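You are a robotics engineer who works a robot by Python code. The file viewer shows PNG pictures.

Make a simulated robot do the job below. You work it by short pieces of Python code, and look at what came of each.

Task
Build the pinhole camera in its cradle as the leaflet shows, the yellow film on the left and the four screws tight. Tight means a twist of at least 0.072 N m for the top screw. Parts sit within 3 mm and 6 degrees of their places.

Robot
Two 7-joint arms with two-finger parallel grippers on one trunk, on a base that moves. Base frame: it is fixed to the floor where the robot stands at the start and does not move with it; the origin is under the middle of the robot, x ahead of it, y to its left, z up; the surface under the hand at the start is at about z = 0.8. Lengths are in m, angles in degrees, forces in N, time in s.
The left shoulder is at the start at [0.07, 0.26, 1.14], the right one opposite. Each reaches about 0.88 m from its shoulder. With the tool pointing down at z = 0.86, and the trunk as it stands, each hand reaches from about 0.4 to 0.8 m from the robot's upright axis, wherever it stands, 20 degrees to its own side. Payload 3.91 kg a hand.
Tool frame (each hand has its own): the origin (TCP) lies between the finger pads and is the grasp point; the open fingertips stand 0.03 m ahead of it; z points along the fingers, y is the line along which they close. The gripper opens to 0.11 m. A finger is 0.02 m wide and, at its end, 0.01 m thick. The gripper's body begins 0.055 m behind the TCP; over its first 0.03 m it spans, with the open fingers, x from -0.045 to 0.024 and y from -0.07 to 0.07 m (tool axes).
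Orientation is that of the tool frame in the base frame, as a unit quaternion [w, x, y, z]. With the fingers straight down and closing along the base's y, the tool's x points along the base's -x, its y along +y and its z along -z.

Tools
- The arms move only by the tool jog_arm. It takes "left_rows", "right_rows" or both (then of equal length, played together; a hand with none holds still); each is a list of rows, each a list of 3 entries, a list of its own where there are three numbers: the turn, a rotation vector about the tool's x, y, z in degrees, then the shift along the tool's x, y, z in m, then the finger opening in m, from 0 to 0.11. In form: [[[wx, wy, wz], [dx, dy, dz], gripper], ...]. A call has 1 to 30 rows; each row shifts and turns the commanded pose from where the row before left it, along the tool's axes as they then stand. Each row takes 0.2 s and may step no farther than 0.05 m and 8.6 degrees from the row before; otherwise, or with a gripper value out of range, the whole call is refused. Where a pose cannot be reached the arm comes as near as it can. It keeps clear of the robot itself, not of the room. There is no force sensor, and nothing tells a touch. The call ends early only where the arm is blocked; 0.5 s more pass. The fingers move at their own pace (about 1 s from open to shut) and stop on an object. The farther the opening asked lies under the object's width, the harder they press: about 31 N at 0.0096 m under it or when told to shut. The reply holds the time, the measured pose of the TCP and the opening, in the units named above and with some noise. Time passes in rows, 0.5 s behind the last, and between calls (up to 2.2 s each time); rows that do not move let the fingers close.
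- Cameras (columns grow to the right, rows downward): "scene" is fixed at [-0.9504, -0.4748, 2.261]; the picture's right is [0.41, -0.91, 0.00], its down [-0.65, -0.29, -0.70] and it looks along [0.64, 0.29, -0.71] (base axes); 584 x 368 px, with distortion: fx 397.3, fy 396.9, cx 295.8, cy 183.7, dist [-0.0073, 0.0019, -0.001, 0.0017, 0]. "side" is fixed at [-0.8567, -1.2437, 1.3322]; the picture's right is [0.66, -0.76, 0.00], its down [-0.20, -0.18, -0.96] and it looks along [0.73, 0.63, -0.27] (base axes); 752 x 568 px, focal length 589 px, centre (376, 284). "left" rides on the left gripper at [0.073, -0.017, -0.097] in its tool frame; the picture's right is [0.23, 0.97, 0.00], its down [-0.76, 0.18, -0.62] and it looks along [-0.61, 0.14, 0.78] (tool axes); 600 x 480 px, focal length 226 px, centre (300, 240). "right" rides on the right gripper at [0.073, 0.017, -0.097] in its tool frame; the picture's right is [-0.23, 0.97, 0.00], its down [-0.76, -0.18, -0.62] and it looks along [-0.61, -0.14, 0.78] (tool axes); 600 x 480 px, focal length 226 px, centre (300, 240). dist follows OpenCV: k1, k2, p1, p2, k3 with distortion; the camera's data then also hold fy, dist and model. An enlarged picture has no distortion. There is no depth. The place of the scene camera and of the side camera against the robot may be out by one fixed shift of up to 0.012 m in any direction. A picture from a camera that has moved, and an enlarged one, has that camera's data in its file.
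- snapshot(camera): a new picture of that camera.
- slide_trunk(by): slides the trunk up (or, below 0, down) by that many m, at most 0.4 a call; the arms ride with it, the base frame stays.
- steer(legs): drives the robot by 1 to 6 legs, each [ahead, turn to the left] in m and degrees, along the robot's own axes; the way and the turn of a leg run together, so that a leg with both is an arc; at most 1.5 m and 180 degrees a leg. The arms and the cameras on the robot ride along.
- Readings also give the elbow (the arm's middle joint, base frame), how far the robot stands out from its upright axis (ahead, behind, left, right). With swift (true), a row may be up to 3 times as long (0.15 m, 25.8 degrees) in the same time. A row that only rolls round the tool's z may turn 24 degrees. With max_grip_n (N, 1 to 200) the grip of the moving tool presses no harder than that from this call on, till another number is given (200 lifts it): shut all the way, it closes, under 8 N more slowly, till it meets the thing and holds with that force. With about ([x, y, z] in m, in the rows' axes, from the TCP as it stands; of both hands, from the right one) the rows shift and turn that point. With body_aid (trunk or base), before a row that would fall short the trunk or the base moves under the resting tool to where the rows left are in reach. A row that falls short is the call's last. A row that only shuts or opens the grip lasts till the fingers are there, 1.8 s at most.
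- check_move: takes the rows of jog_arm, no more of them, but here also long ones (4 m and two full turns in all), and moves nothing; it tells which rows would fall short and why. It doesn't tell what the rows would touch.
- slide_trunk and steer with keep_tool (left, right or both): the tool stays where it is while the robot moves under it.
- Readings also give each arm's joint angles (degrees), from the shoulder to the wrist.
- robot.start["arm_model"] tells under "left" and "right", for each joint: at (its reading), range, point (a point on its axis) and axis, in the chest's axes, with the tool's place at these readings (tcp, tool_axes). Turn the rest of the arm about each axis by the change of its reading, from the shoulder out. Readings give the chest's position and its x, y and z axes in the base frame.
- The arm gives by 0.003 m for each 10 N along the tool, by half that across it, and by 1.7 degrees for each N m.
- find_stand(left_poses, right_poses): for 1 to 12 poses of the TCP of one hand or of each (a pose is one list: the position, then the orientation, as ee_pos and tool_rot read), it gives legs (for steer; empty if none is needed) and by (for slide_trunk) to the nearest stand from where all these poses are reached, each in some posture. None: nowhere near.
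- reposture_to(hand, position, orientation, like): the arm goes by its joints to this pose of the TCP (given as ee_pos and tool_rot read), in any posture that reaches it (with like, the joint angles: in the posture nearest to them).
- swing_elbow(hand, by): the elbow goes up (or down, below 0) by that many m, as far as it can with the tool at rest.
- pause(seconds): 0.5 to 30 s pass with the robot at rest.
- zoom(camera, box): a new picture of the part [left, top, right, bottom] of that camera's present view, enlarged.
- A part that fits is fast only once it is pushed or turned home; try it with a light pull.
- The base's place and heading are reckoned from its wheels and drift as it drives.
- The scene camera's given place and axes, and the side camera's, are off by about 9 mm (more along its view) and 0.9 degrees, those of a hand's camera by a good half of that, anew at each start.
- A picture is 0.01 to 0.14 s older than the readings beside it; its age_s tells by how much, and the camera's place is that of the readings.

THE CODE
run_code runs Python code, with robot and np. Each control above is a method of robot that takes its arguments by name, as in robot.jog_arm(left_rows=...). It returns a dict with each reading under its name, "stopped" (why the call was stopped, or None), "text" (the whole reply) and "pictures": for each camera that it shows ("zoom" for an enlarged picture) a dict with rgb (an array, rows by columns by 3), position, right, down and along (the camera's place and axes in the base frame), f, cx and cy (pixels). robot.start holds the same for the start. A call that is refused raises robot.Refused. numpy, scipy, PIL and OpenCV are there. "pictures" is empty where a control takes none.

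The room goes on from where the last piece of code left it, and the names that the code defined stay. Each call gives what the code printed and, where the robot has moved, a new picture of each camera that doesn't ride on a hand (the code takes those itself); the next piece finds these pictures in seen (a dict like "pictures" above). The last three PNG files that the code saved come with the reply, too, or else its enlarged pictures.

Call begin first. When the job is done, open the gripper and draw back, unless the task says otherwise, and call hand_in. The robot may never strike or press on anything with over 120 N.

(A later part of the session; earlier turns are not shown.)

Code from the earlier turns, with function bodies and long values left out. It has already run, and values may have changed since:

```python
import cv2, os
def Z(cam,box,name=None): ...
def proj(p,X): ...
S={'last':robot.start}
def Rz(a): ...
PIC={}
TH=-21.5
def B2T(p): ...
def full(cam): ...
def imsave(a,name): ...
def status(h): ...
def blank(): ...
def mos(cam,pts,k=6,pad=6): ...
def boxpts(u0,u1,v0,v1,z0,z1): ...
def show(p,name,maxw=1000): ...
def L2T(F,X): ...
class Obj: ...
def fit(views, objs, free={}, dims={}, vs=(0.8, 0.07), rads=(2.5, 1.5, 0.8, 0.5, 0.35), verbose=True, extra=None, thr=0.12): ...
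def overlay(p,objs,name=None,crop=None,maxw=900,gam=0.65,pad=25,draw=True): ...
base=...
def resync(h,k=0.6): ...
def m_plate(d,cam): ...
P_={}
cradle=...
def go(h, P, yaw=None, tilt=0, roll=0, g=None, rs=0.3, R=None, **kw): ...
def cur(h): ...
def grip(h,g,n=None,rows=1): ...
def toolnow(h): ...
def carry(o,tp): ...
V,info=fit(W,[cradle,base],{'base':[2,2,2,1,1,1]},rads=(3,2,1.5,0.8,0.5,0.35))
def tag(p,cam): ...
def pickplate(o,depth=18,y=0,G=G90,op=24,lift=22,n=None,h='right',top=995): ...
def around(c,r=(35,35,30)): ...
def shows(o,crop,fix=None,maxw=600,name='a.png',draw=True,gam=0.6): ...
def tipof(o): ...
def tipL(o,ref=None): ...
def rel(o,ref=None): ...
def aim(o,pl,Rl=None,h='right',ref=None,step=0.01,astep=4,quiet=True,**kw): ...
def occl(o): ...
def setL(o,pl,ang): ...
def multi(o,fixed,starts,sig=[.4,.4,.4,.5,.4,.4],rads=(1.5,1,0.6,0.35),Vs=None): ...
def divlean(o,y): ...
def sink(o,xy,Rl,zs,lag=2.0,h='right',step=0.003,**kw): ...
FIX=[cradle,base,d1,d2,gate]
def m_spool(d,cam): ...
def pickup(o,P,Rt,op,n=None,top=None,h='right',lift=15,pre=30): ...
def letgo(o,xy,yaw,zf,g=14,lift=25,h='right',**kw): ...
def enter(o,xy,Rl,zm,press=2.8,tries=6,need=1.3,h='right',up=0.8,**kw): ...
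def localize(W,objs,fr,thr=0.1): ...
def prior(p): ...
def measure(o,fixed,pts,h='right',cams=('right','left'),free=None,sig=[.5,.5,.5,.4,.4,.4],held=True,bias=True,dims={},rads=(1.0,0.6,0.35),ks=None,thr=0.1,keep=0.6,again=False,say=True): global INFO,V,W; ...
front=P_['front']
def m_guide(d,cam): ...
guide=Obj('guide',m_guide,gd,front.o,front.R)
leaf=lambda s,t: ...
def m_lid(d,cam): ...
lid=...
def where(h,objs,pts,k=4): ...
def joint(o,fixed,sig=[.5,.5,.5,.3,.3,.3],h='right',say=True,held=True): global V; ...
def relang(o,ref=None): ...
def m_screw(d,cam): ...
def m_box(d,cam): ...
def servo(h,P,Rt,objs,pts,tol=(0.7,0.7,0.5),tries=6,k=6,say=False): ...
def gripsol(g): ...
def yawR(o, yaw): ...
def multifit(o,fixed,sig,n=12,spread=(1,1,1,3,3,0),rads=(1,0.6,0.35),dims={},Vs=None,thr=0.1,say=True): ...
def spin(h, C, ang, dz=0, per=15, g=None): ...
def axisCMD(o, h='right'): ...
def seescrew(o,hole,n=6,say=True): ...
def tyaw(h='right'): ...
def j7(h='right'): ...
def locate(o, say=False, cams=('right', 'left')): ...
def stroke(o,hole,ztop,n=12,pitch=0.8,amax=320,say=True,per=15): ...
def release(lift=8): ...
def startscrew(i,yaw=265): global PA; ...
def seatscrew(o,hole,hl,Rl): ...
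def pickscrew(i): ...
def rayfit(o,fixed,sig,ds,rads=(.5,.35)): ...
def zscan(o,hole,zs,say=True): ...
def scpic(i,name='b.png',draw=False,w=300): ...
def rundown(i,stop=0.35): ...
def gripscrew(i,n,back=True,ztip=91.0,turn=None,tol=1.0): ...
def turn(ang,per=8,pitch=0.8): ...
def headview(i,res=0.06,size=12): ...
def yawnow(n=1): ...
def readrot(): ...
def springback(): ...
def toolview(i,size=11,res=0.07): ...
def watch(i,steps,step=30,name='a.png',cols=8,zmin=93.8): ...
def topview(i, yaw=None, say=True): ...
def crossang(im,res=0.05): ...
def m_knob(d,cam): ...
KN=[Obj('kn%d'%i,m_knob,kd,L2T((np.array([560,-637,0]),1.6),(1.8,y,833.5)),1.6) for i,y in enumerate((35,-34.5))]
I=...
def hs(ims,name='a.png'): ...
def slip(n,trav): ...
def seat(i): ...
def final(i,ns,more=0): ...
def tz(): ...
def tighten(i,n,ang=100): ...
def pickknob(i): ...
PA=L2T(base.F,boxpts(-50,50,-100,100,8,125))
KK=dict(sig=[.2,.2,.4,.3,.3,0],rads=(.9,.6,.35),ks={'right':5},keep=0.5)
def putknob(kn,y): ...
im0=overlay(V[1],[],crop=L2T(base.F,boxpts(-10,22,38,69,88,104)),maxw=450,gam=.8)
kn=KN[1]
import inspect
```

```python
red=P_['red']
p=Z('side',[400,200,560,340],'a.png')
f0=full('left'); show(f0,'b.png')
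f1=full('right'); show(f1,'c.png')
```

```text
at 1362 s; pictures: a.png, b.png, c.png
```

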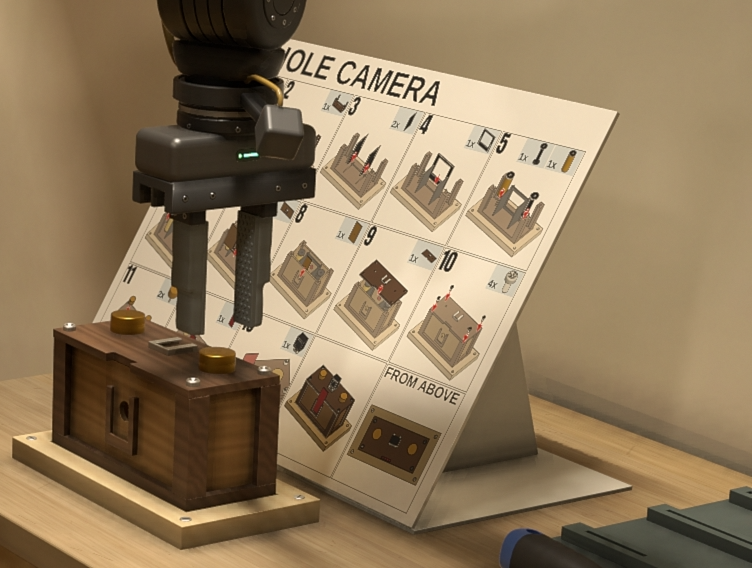

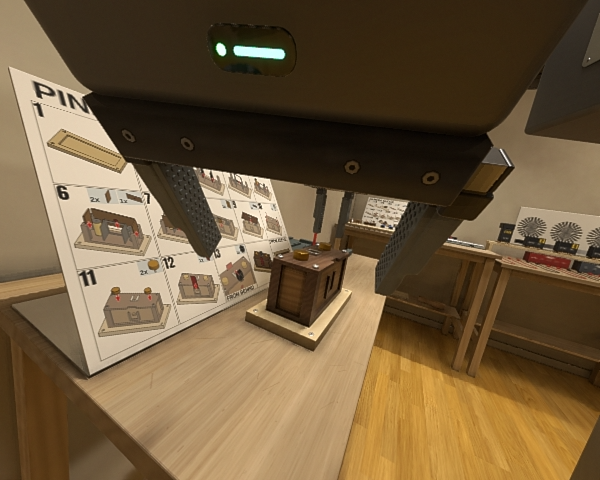

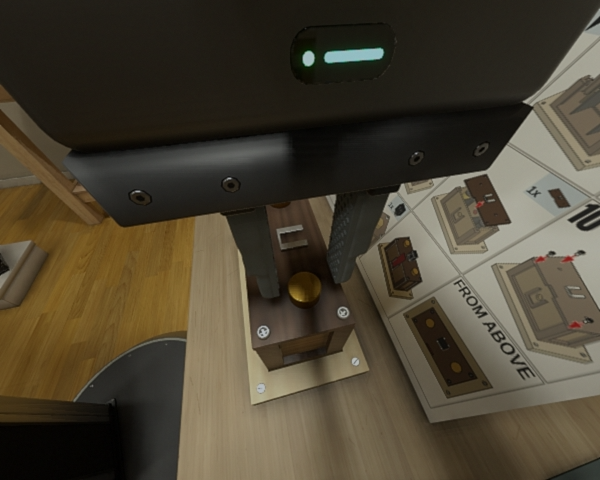

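```python
def rectleaf(p,s0,s1,t0,t1,W=520):
    H=int(W*(t1-t0)*302/((s1-s0)*400))
    ss,tt=np.meshgrid(np.linspace(s1,s0,W),np.linspace(t1,t0,H))
    X=leaf(ss[...,None],tt[...,None])@Rz(TH).T
    uv=(proj(p,X)-0.5).astype(np.float32)
    return cv2.remap(p['rgb'],uv[...,0],uv[...,1],cv2.INTER_CUBIC)
def panel(cam,s0,s1,t0,t1,W=520):
    p=mos(cam,[leaf(s,t) for s in (s0,s1) for t in (t0,t1)],6,pad=10)
    return rectleaf(p,s0,s1,t0,t1,W)
hs([panel('left',0.58,0.82,0.0,0.34),panel('left',0.38,0.62,0.0,0.34)],'a.png')
hs([panel('right',0.19,0.43,0.0,0.34),panel('right',0.0,0.24,0.0,0.34)],'b.png')
blank()
```

```text
at 1362 s; pictures: a.png, b.png, z.png
```

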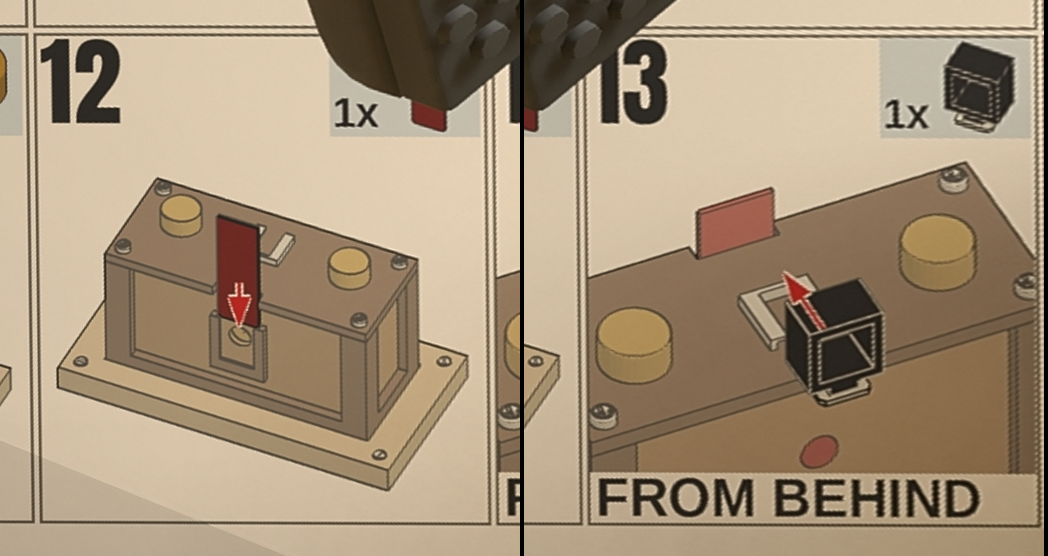

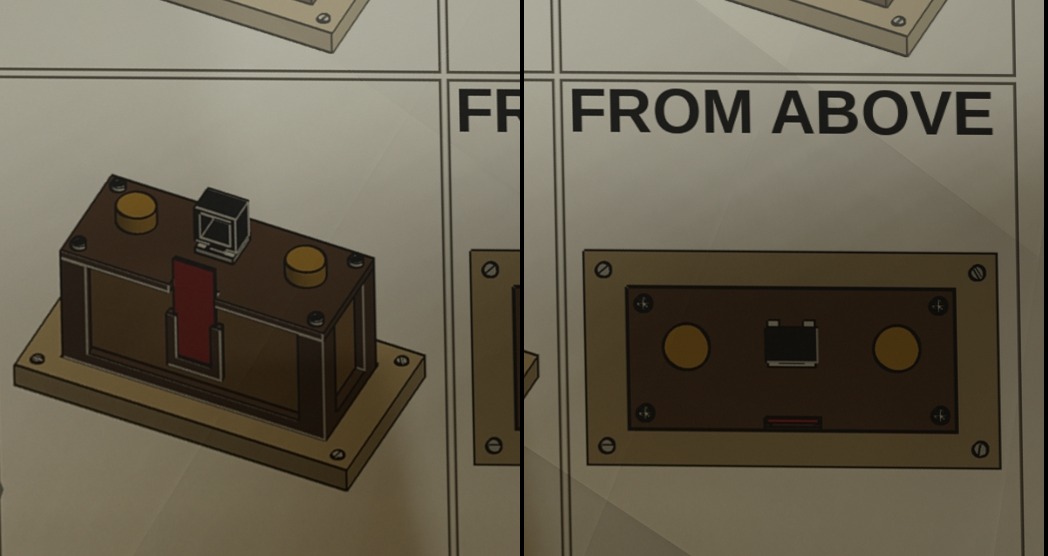

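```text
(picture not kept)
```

```python
go('right',(505,-215,990),92,quiet=True); go('right',(570,-430,990),92,quiet=True)
go('right',(684.8,-597.4,960),91.5,g=20)
pts=L2T(red.F,boxpts(-25,25,-30,30,-85,5))
p=mos('right',pts/1000,6); p=prior(p)
imsave(overlay(p,[red],maxw=900,gam=0.6),'a.png')
print([ (k,type(v).__name__) for k,v in P_.items()])
print(red.model(red.d)[:3] if not isinstance(red.model(red.d),dict) else red.model(red.d).keys())
```

```text
r T [ 685.4 -600.1  960.1] err [ 0.6 -2.7  0.1] rot [-0.03  0.16  0.05] g 20.6 J [90, 69, -117, 81, -64, 4, 33]
[('d1', 'Obj'), ('d2', 'Obj'), ('gate', 'Obj'), ('s1', 'Obj'), ('s2', 'Obj'), ('pin', 'Obj'), ('red', 'Obj'), ('back', 'Obj'), ('front', 'Obj')]
Traceback (most recent call last):
  File "code139", line 7, in <module>
    print(red.model(red.d)[:3] if not isinstance(red.model(red.d),dict) else red.model(red.d).keys())
                                                 ~~~~~~~~~^^^^^^^
TypeError: m_plate() missing 1 required positional argument: 'cam'
at 1367 s; pictures: scene, side, z.png, a.png
```

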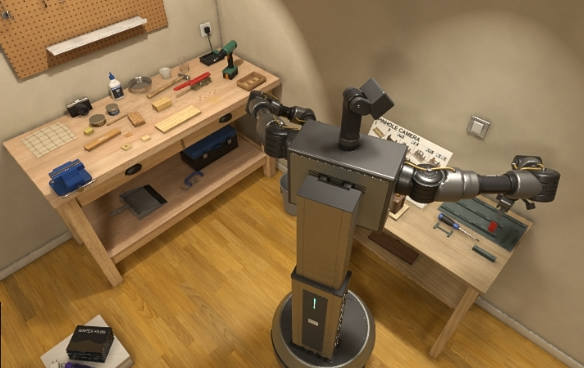

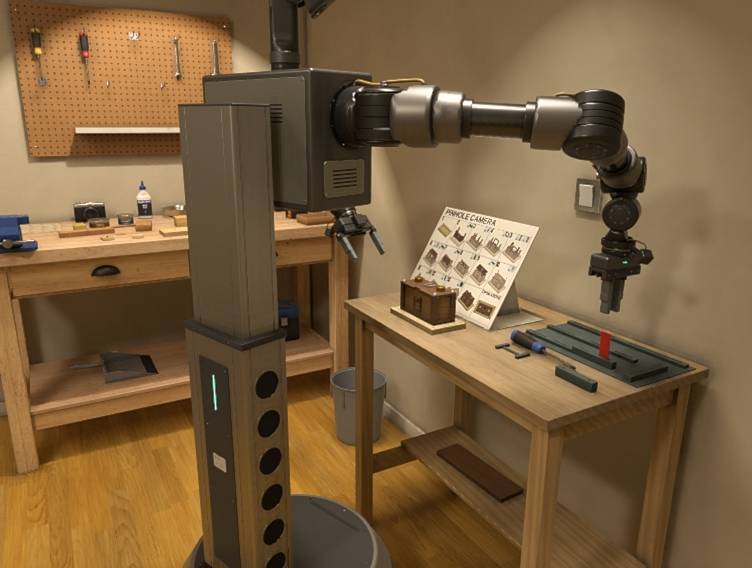

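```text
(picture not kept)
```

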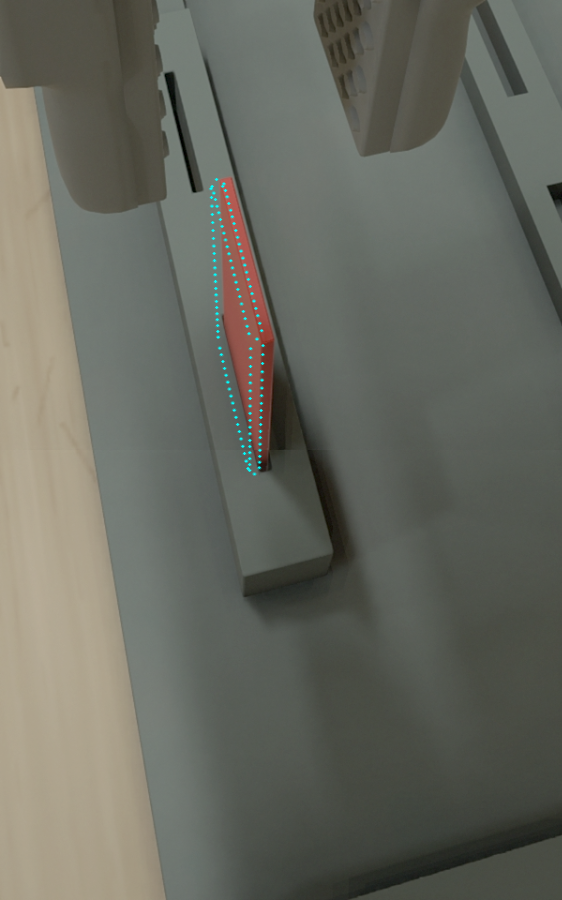

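```python
print('elbow T',B2T(np.array(S['last']['right_elbow']))*1000 if 'right_elbow' in S['last'] else S['last'].keys())
W1=[p]
go('right',(715,-600,950),91.5); W1.append(prior(mos('right',pts/1000,6)))
go('right',(660,-600,945),91.5); W1.append(prior(mos('right',pts/1000,6)))
red.o=red.o+[2,1,0]; red.d['H']=64
Vv,I=fit(W1,[red],{'red':[3,3,2,1,1,2]},{'red':{'w':1,'t':0.3}},rads=(3,2,1,0.6,0.35),verbose=False,thr=0.1)
print(red.o,red.R.round(3),red.d,I['q'])
hs([overlay(q,[red],maxw=600,gam=0.6) for q in Vv])
```

```text
elbow T [ 489.3665 -681.8945 1328.4   ]
r T [ 714.6 -602.3  949.8] err [-0.4 -2.3 -0.2] rot [-0.13 -0.19  0.05] g 20.6 J [90, 64, -117, 72, -63, 8, 29]
r T [ 661.3 -598.   945.9] err [1.3 2.  0.9] rot [ 0.   -0.41  0.21] g 20.6 J [89, 72, -115, 87, -64, 1, 35]
Traceback (most recent call last):
  File "code140", line 6, in <module>
    Vv,I=fit(W1,[red],{'red':[3,3,2,1,1,2]},{'red':{'w':1,'t':0.3}},rads=(3,2,1,0.6,0.35),verbose=False,thr=0.1)
         ~~~^^^^^^^^^^^^^^^^^^^^^^^^^^^^^^^^^^^^^^^^^^^^^^^^^^^^^^^^^^^^^^^^^^^^^^^^^^^^^^^^^^^^^^^^^^^^^^^^^^^^
TypeError: float() argument must be a string or a real number, not 'dict'
at 1369 s; pictures: scene, side, z.png
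```

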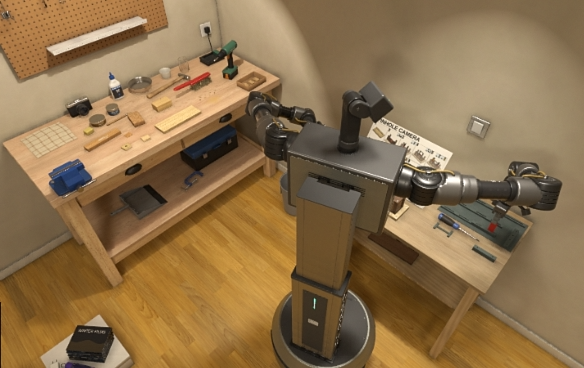

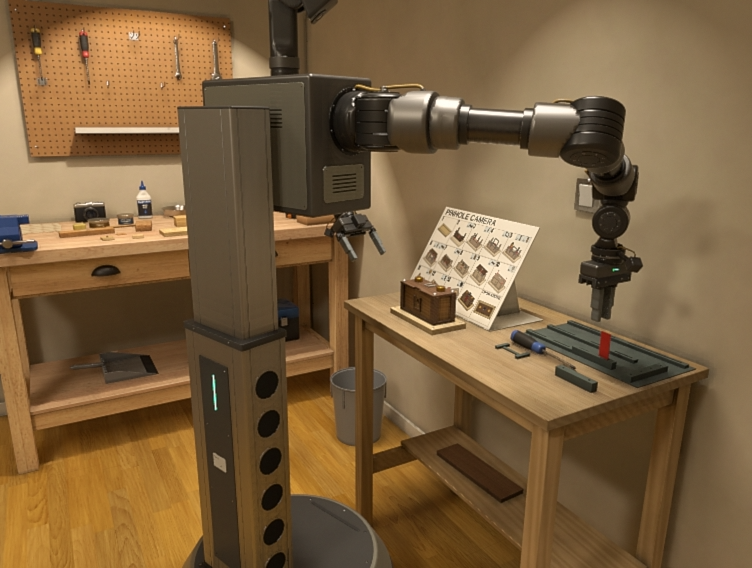

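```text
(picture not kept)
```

```python
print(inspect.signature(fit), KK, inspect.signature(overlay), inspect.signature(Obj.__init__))
Vv,I=fit(W1,[red],{'red':[3,3,2,1,1,2]},{('red','w'):1,('red','t'):0.3},rads=(3,2,1,0.6,0.35),verbose=False,thr=0.1)
print(red.o,red.R.round(3),red.d,I['q'])
hs([overlay(q,[red],maxw=600,gam=0.6) for q in Vv])
```

```text
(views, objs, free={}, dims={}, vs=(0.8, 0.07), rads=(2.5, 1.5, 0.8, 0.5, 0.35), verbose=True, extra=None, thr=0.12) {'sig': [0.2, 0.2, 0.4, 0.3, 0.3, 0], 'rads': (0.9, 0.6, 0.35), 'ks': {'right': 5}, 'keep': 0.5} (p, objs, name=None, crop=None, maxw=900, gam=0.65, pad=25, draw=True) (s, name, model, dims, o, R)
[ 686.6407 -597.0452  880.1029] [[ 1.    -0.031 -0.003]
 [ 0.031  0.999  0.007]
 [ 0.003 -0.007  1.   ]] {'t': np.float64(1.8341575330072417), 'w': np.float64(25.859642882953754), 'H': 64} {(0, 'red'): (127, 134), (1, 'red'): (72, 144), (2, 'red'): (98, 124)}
at 1369 s; pictures: a.png
```

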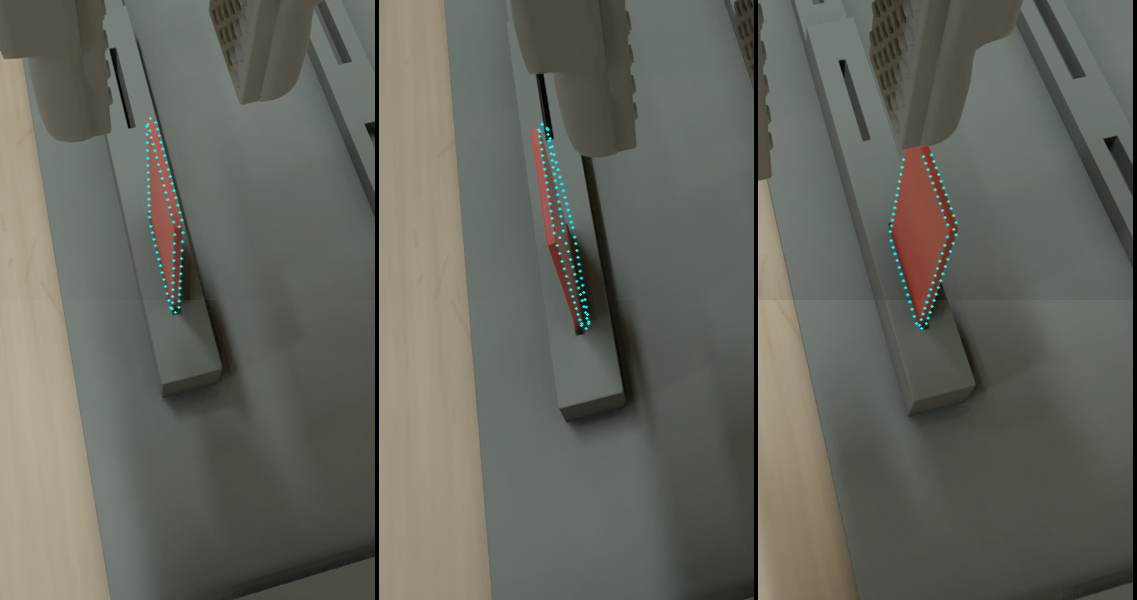

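```python
red.o=np.array([686.0,-597.2,880.4]); red.R=Rz(1.6); red.d['H']=76; red.tip=np.array([0,0,-76.])
pickplate(red,depth=11,op=20,n=200,top=1000,lift=22)
go('right',(600,-500,1005),91.6,quiet=True)
carry(red,toolnow('right'))
p=prior(mos('right',L2T(red.F,boxpts(-15,15,-20,20,-85,5))/1000,6))
hs([overlay(p,[red],maxw=700,gam=0.6)])
```

```text
r T [ 686.5 -597.8  900.4] err [ 0.5 -0.6  1. ] rot [ 0.    0.   -0.05] g 20.6 J [83, 65, -118, 76, -56, 5, 33]
right opening 1.0
r T [ 687.  -596.  1001.2] err [1.  1.2 1.2] rot [-0.06 -0.1  -0.05] g 1.0 J [96, 70, -113, 84, -73, 4, 33]
at 1376 s; pictures: scene, side, z.png, a.png
```

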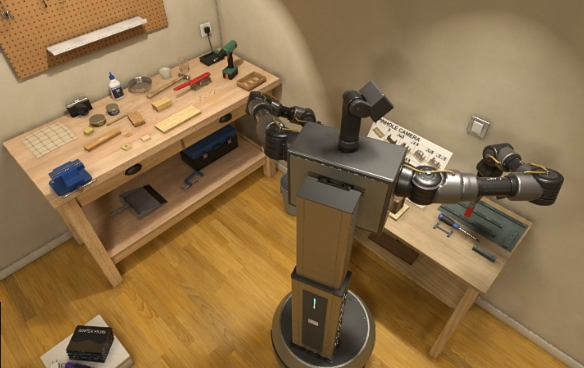

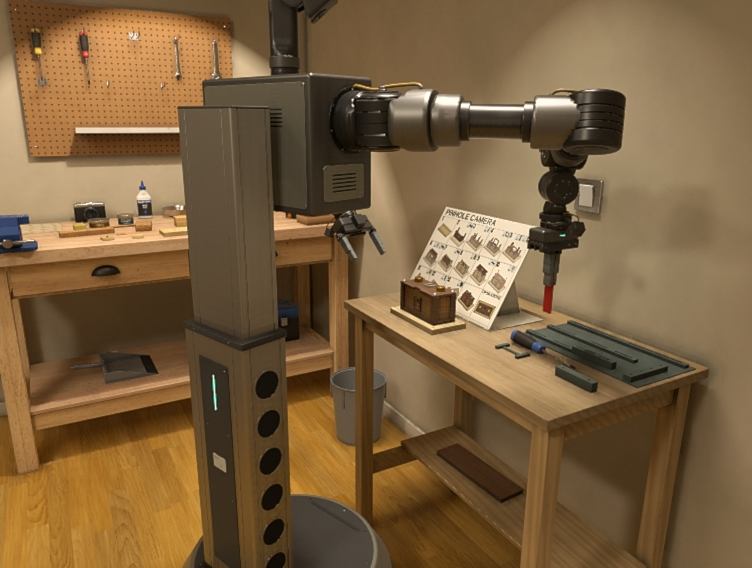

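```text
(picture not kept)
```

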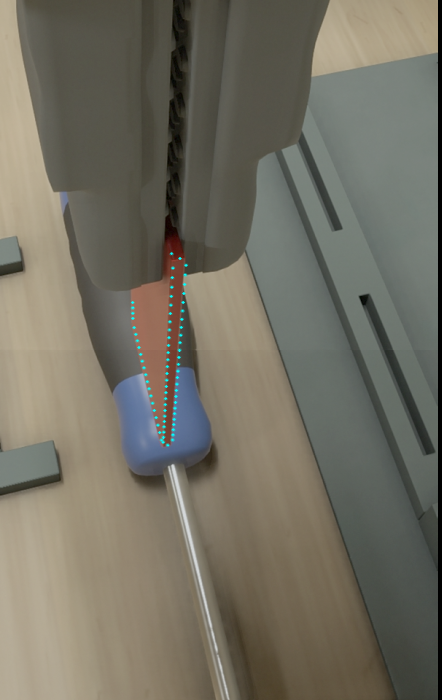

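```python
go('right',(565,-420,1018),91.6,quiet=True); go('right',(490,-250,1018),91.6,quiet=True)
aim(red,(-40,0.4,105),0,step=0.03); aim(red,(-40,0.4,96),0); resync('right',0.3)
PR=L2T(base.F,boxpts(-50,50,-100,100,8,175))
measure(red,FIX,PR,sig=[1,1,1,1,1,1],dims={('red','H'):2,('red','w'):0.4},rads=(2,1,0.6,0.35))
print(red.d); red.tip=np.array([0,0,-red.d['H']])
shows(red,L2T(base.F,boxpts(-45,0,-25,25,25,170)),maxw=800)
```

```text
red @[-42.03 0.32 96.14] [-0.1 0.3 0.2] | 63/76 98/119 loc 335/501 741/904 slip [-0.1 0. -0.4] [-0.1 0. 0.1] dev [-0.8 -0.2 0.3]
{'t': np.float64(1.8341575330072417), 'w': np.float64(25.950736665993688), 'H': np.float64(77.11357411545202)}
at 1382 s; pictures: scene, side, z.png, a.png
```

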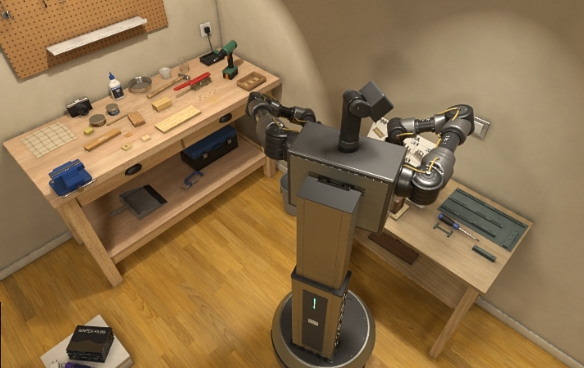

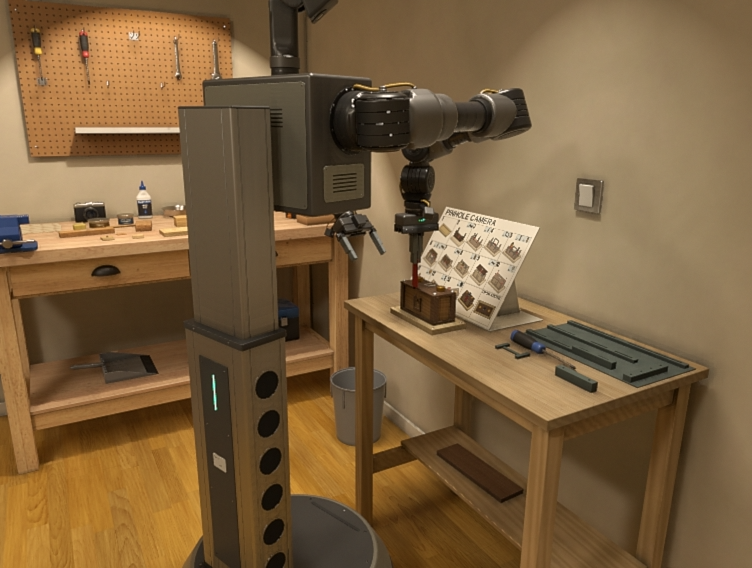

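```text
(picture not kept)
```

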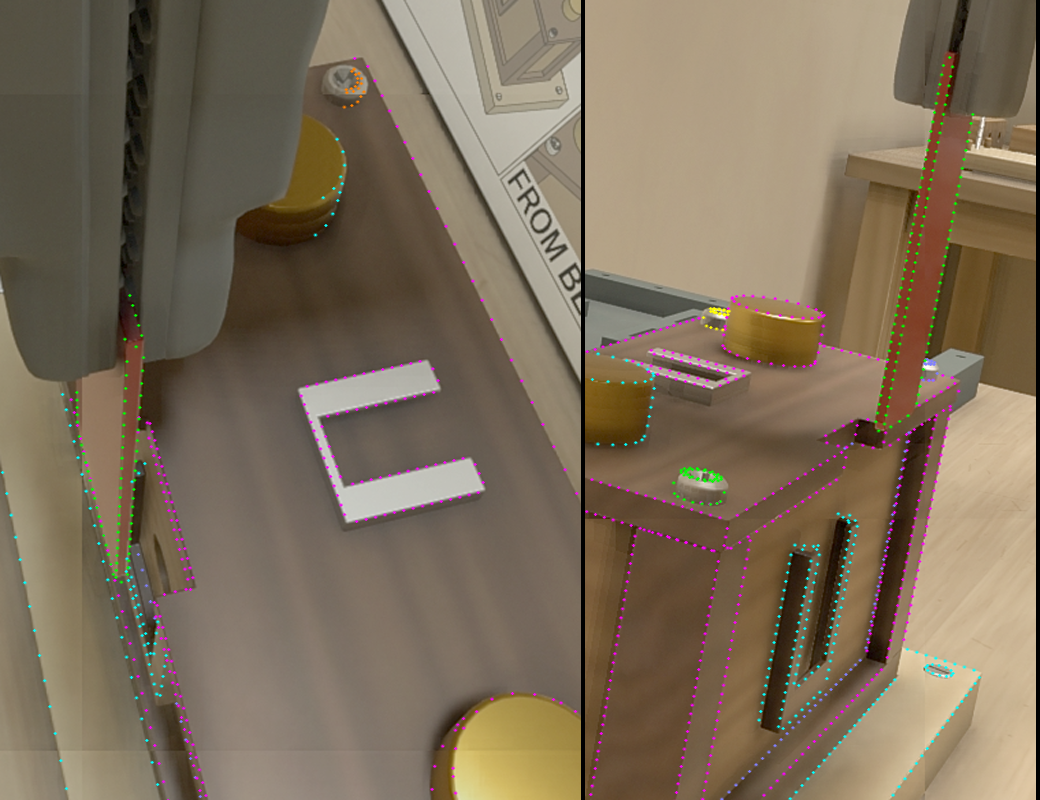

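```python
print(rel(front),rel(guide),guide.d,front.d,rel(lid))
aim(red,(-40,0.3,73),0,step=0.012); measure(red,FIX,PR,sig=[.5,.5,.5,.4,.4,.4])
aim(red,(-34.5,0.3,71),0,step=0.005); measure(red,FIX,PR,sig=[.5,.5,.5,.4,.4,.4])
shows(red,L2T(base.F,boxpts(-40,-25,-18,18,55,92)),maxw=800)
shows(red,L2T(base.F,boxpts(-40,-25,-18,18,55,92)),maxw=800,draw=False,name='b.png',gam=0.5)
```

```text
front @[-27.63   0.38  15.87] [ 0.  -0.  -0.1] guide @[-27.91   0.39  83.63] [ 0.  -0.2  0. ] {'ao': np.float64(16.733401469729266), 'bo': np.float64(11.058904292765758), 'co': np.float64(13.741629623873974), 'tso': np.float64(3.2037967811635735), 'tpo': np.float64(4.440200367392415), 'zto': np.float64(-16.490016505819334), 'zbo': np.float64(-57.52781321421325), 'zlo': np.float64(-49.46375108312671), 'ai': np.float64(16.562219710424944), 'bi': np.float64(11.195460151382791), 'ci': np.float64(13.652149121447431), 'tsi': np.float64(3.3762915041653), 'tpi': np.float64(4.6002034447368905), 'zti': np.float64(-16.43480734300422), 'zbi': np.float64(-57.03919144268366), 'zli': np.float64(-48.922526657877576)} {'t': 4, 'w': 139.1, 'H': 67.6} lid @[-0.87  0.05 84.14] [-0.  -0.  -0.2]
red @[-38.23 0.23 72.43] [ 0.3 -0.1 -0.2] | 52/75 101/118 loc 345/500 715/894 slip [-0.1 0.1 0. ] [ 0.1 -0. -0.1] dev [ 1.7 -0.6 -0.6]
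red @[-33.18 -1.35 71.88] [-0.3 -0.1 -0.2] | 55/59 99/107 loc 305/458 731/894 slip [ 0.1 0.2 -0.1] [0. 0. 0.] dev [ 1. -1.3 1. ]
at 1384 s; pictures: scene, side, z.png, a.png, b.png
```

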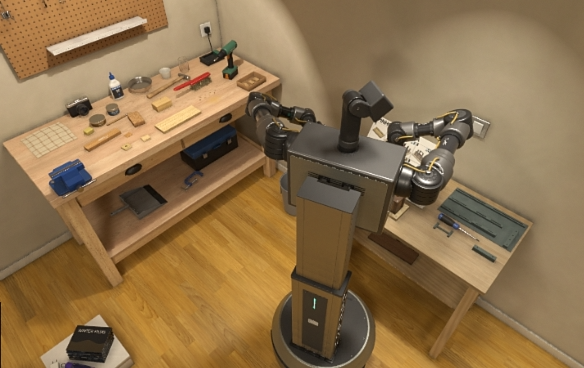

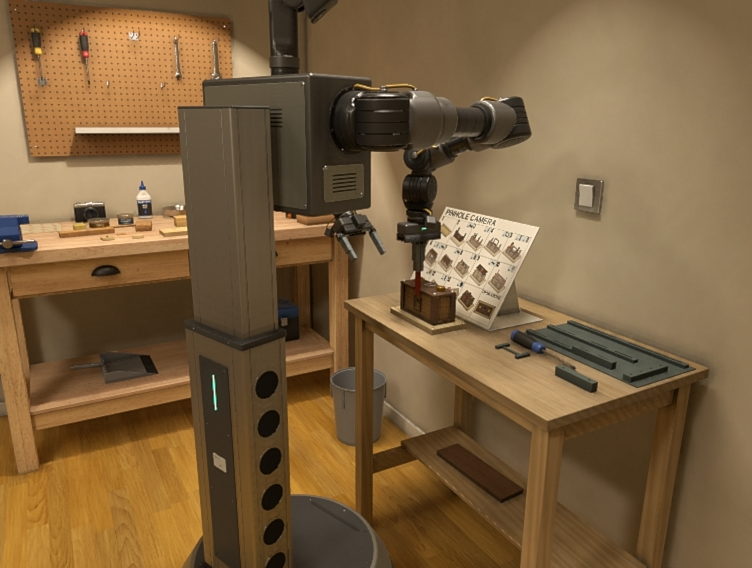

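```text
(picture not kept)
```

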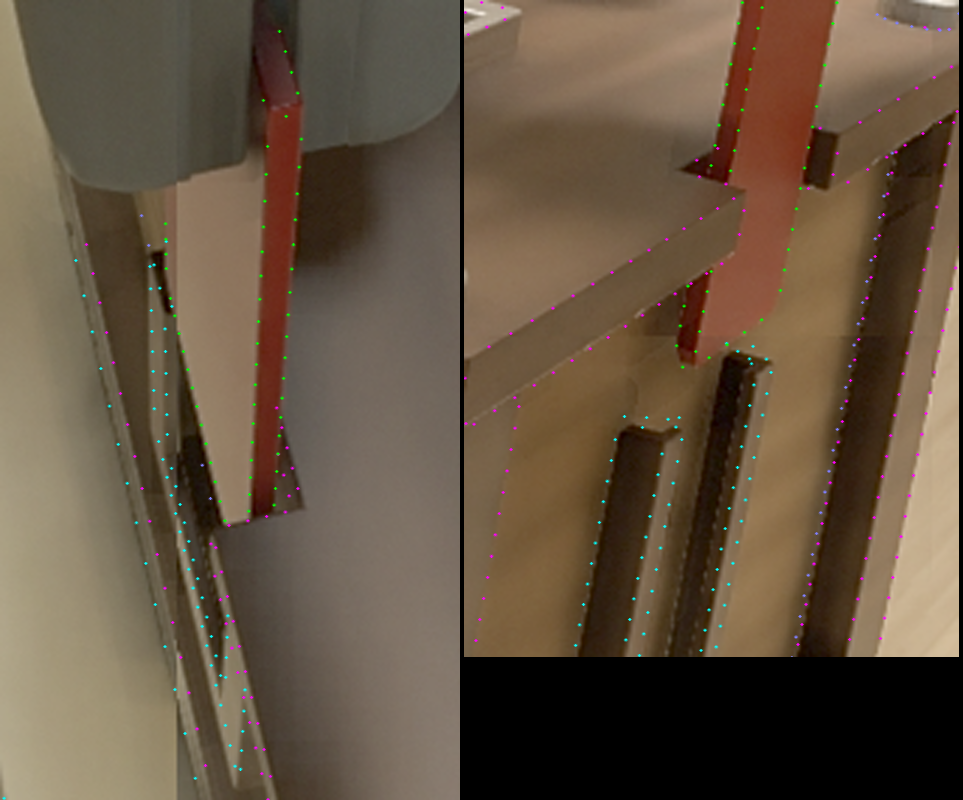

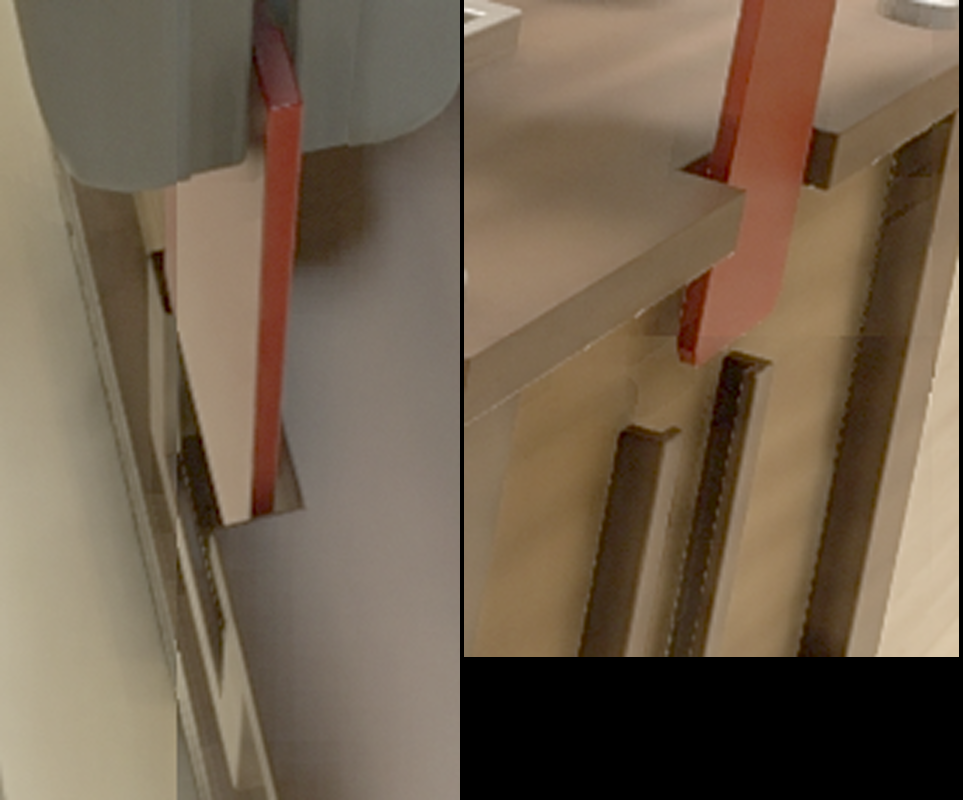

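```python
o0,R0g=guide.o.copy(),guide.R.copy()
Vv,I=fit(V,[occl(x) for x in FIX if x is not guide]+[occl(red),guide],{guide.name:[1,0.5,0.5,0.1,0.5,0.1]},vs=(0.05,0.01),rads=(1,0.6,0.35),verbose=False,thr=0.1)
print(rel(guide),I['q'])
shows(red,L2T(base.F,boxpts(-40,-25,-18,18,22,92)),maxw=900)
```

```text
guide @[-27.98   0.26  83.66] [0.  0.2 0. ] {(0, 'guide'): (48, 57), (1, 'guide'): (97, 111)}
at 1384 s; pictures: a.png
```

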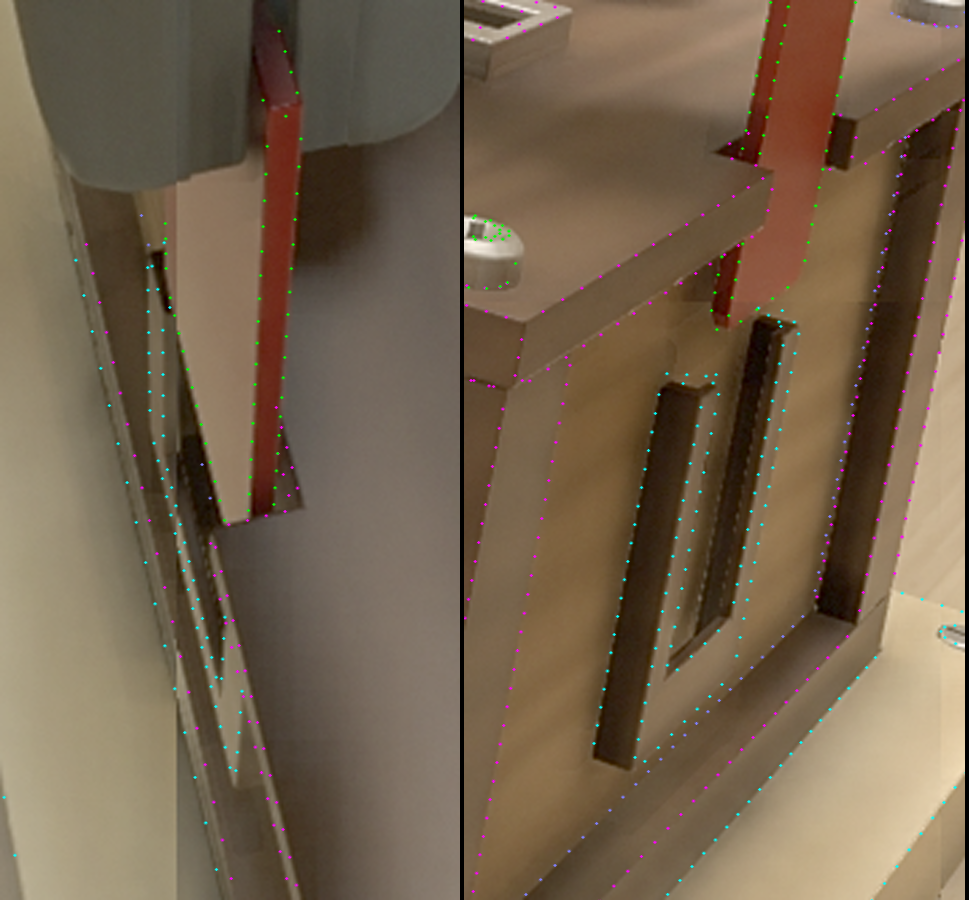

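```python
aim(red,(-31.0,0.3,69.5),0,step=0.003); measure(red,FIX,PR,bias=False)
t=tipL(red); print(t)
ok=enter(red,(-31.0,0.3),0,66.3,press=3.5,need=2.2,up=1.5)
print(ok)
shows(red,L2T(base.F,boxpts(-40,-25,-18,18,55,92)),maxw=700,draw=False,name='b.png',gam=0.5)
```

```text
red @[-31.57 -0.44 69.29] [-0.2 0.4 -0. ] | 48/56 99/107 loc 350/473 739/892 slip [ 0.1 0.3 -0.1] [0. 0.5 0.1] dev [-0.1 -0.7 -0.2]
[-31.5667  -0.4382  69.2859]
red @[-31.61 -0. 63.85] [ 0.1 0.2 -0. ] | 52/57 97/102 loc 374/478 686/893 slip [-0.1 -0.1 -0. ] [ 0. -0.1 -0. ] dev [ 0.2 -0.5 1.1]
True
at 1386 s; pictures: scene, side, z.png, b.png
```

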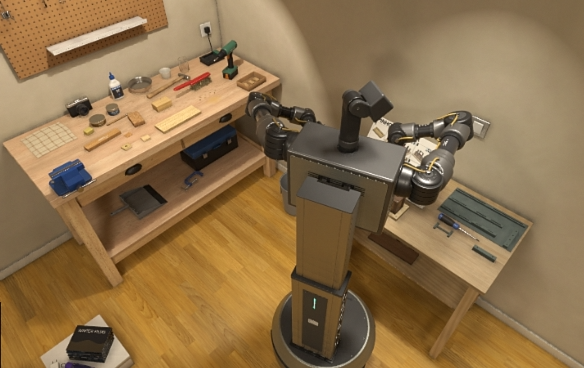

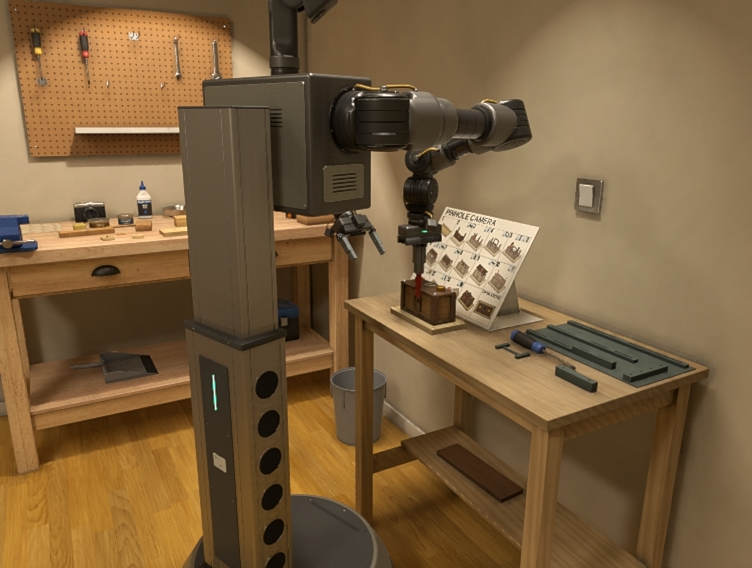

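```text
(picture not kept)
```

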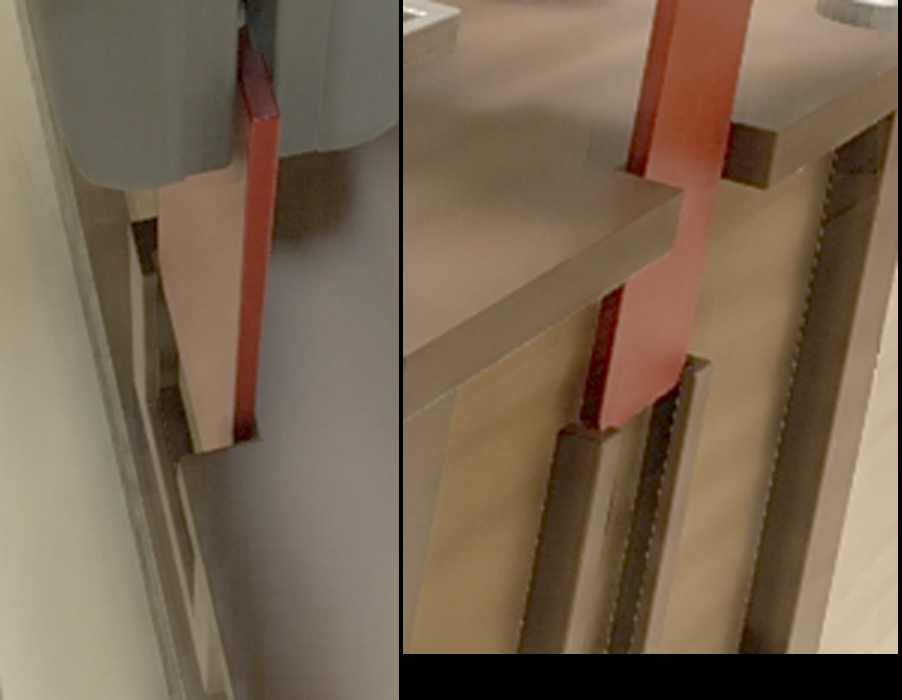

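```python
ok=sink(red,(-31.4,0.2),0,[60,54,45,36,31],lag=2.5); print(ok)
shows(red,L2T(base.F,boxpts(-40,-25,-18,18,22,110)),maxw=800,draw=False,name='b.png',gam=0.5)
```

```text
red @[-31.76 -0.37 60.17] [ 0.2 0.4 -0. ] | 42/47 94/96 loc 359/477 705/893 slip [ 0.1 0.1 -0.1] [ 0. 0. -0.] dev [ 0.4 -1.2 0.3]
red @[-31.36 -0.87 52.75] [-0.2 -0.2 -0.3] | 36/45 80/84 loc 308/461 695/895 slip [-0.1 -0.3 0.1] [-0. -0.2 0. ] dev [ 0.2 -0.6 -1.3]
red @[-31.36 -0.84 43.95] [-0.2 -0.2 0.1] | 26/34 65/67 loc 338/438 711/893 slip [0.1 0.2 0. ] [ 0.1 -0.1 -0. ] dev [-0.2 -0.7 -1.1]
red @[-31.3 -0.66 34.18] [-0.2 -0.2 0. ] | 26/33 61/68 loc 348/443 725/886 slip [-0. -0. -0.] [ 0. -0. -0.] dev [-0.1 -0.4 -1.8]
red @[-31.33 -0.73 30.12] [-0.1 -0.1 0.1] | 22/31 54/55 loc 346/437 709/885 slip [ 0. 0. -0.] [ 0. 0. -0.] dev [-0.1 -0.8 -0.9]
True
at 1390 s; pictures: scene, side, z.png, b.png
```

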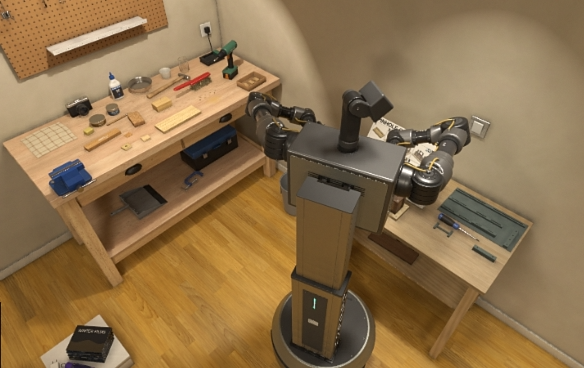

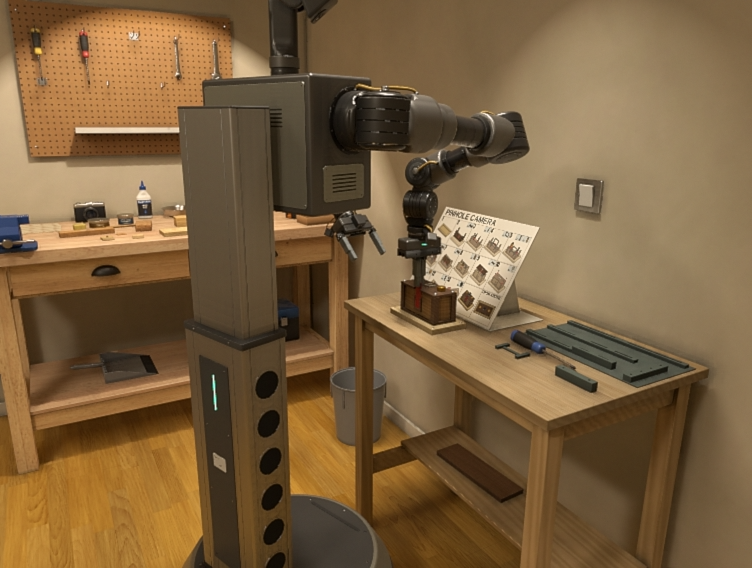

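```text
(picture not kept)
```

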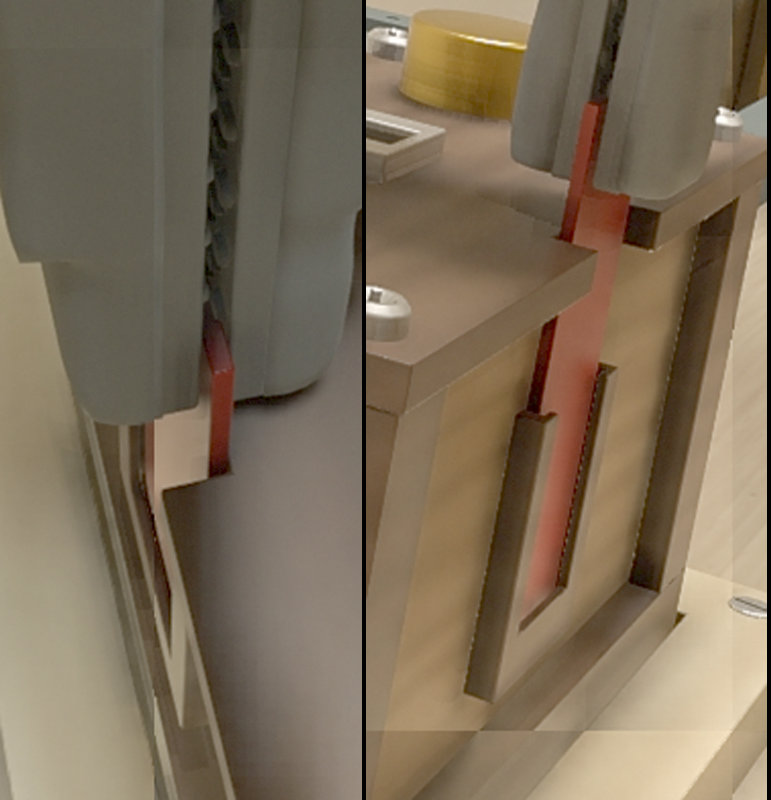

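```python
sink(red,(-31.4,-0.2),0,[27.5,25.5],lag=9,step=0.002)
zf=tipL(red)[2]
aim(red,(-31.4,-0.2,zf-0.5),0,step=0.003)
grip('right',12); S['last']=robot.pause(seconds=0.5)
go('right',cur('right')+[0,0,30],step=0.01,rs=0,quiet=True)
measure(red,FIX,PR,held=False,rads=(1.5,1,.6,.35))
shows(red,L2T(base.F,boxpts(-40,-25,-18,18,22,110)),maxw=800,draw=True,name='b.png',gam=0.5)
```

```text
red @[-31.38 -0.78 29.93] [-0.1 -0.1 0. ] | 24/31 50/51 loc 332/439 702/883 slip [ 0. -0.1 -0. ] [-0. 0.1 -0. ] dev [-0.2 -0.3 2.4]
red @[-31.36 -0.8 29.91] [-0.1 -0.1 -0. ] | 24/31 43/44 loc 324/438 701/883 slip [ 0. -0. -0.] [-0. 0. -0.] dev [-0.1 -0.5 4.4]
right opening 11.8
red @[-31.34 -0.41 30.01] [ 0. -0.2 0.1] | 50/62 70/75 loc 340/439 725/894
at 1394 s; pictures: scene, side, z.png, b.png
```

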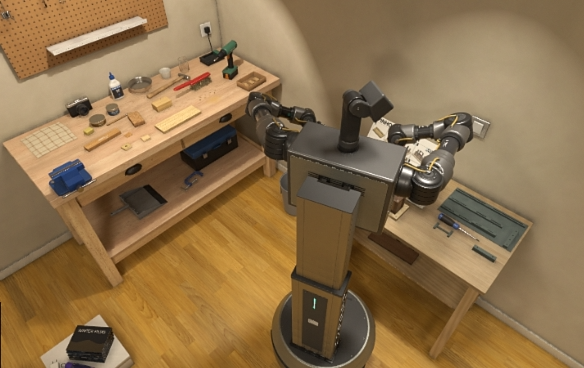

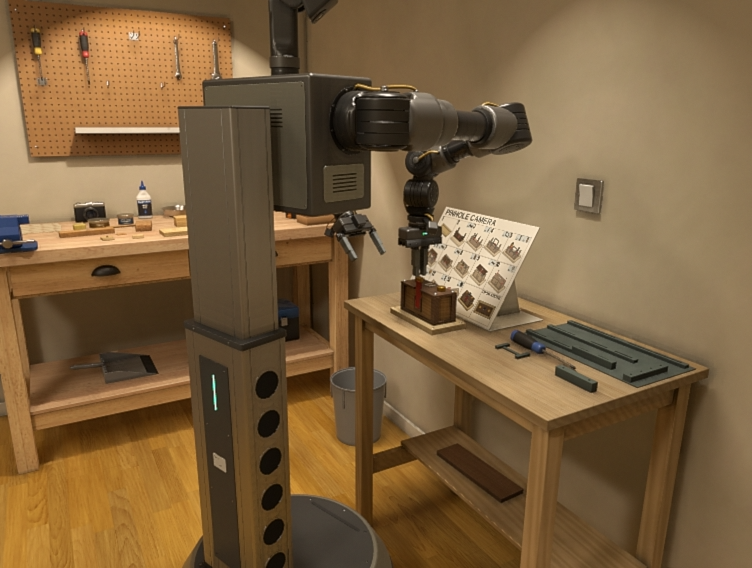

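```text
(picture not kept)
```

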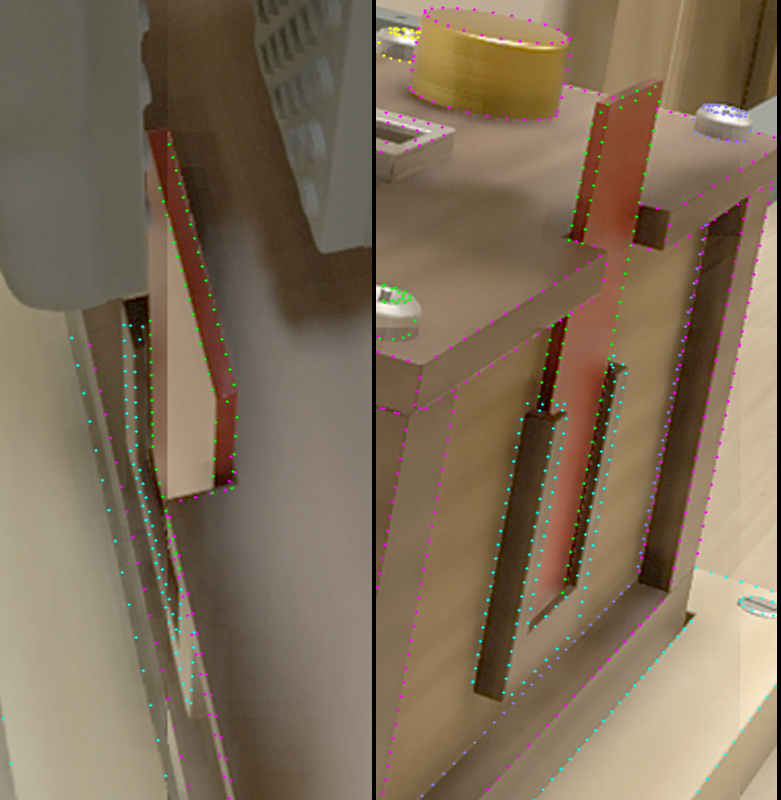

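```python
red.inbase=True; FIX.append(red)
go('right',cur('right')+[0,0,30],quiet=True); go('right',(480,-260,1000),92,g=40)
for k in ('l1','l3','l3z'): print(k,PIC[k]['rgb'].shape,B2T(np.array(PIC[k]['position']))*1000)
hs([PIC['l1']['rgb'],PIC['l3']['rgb']],'a.png'); show(PIC['l3z'],'b.png')
```

```text
r T [ 480.  -259.4  998. ] err [-0.   0.6 -2. ] rot [-0.41 -0.    0.12] g 39.9 J [97, 29, -115, 133, -70, -10, 119]
l1 (480, 600, 3) [ 404.8765  314.0393 1156.6   ]
l3 (480, 600, 3) [ 536.2439  403.1889 1100.6   ]
l3z (480, 600, 3) [ 536.2439  403.1889 1100.6   ]
at 1396 s; pictures: scene, side, a.png, b.png
```

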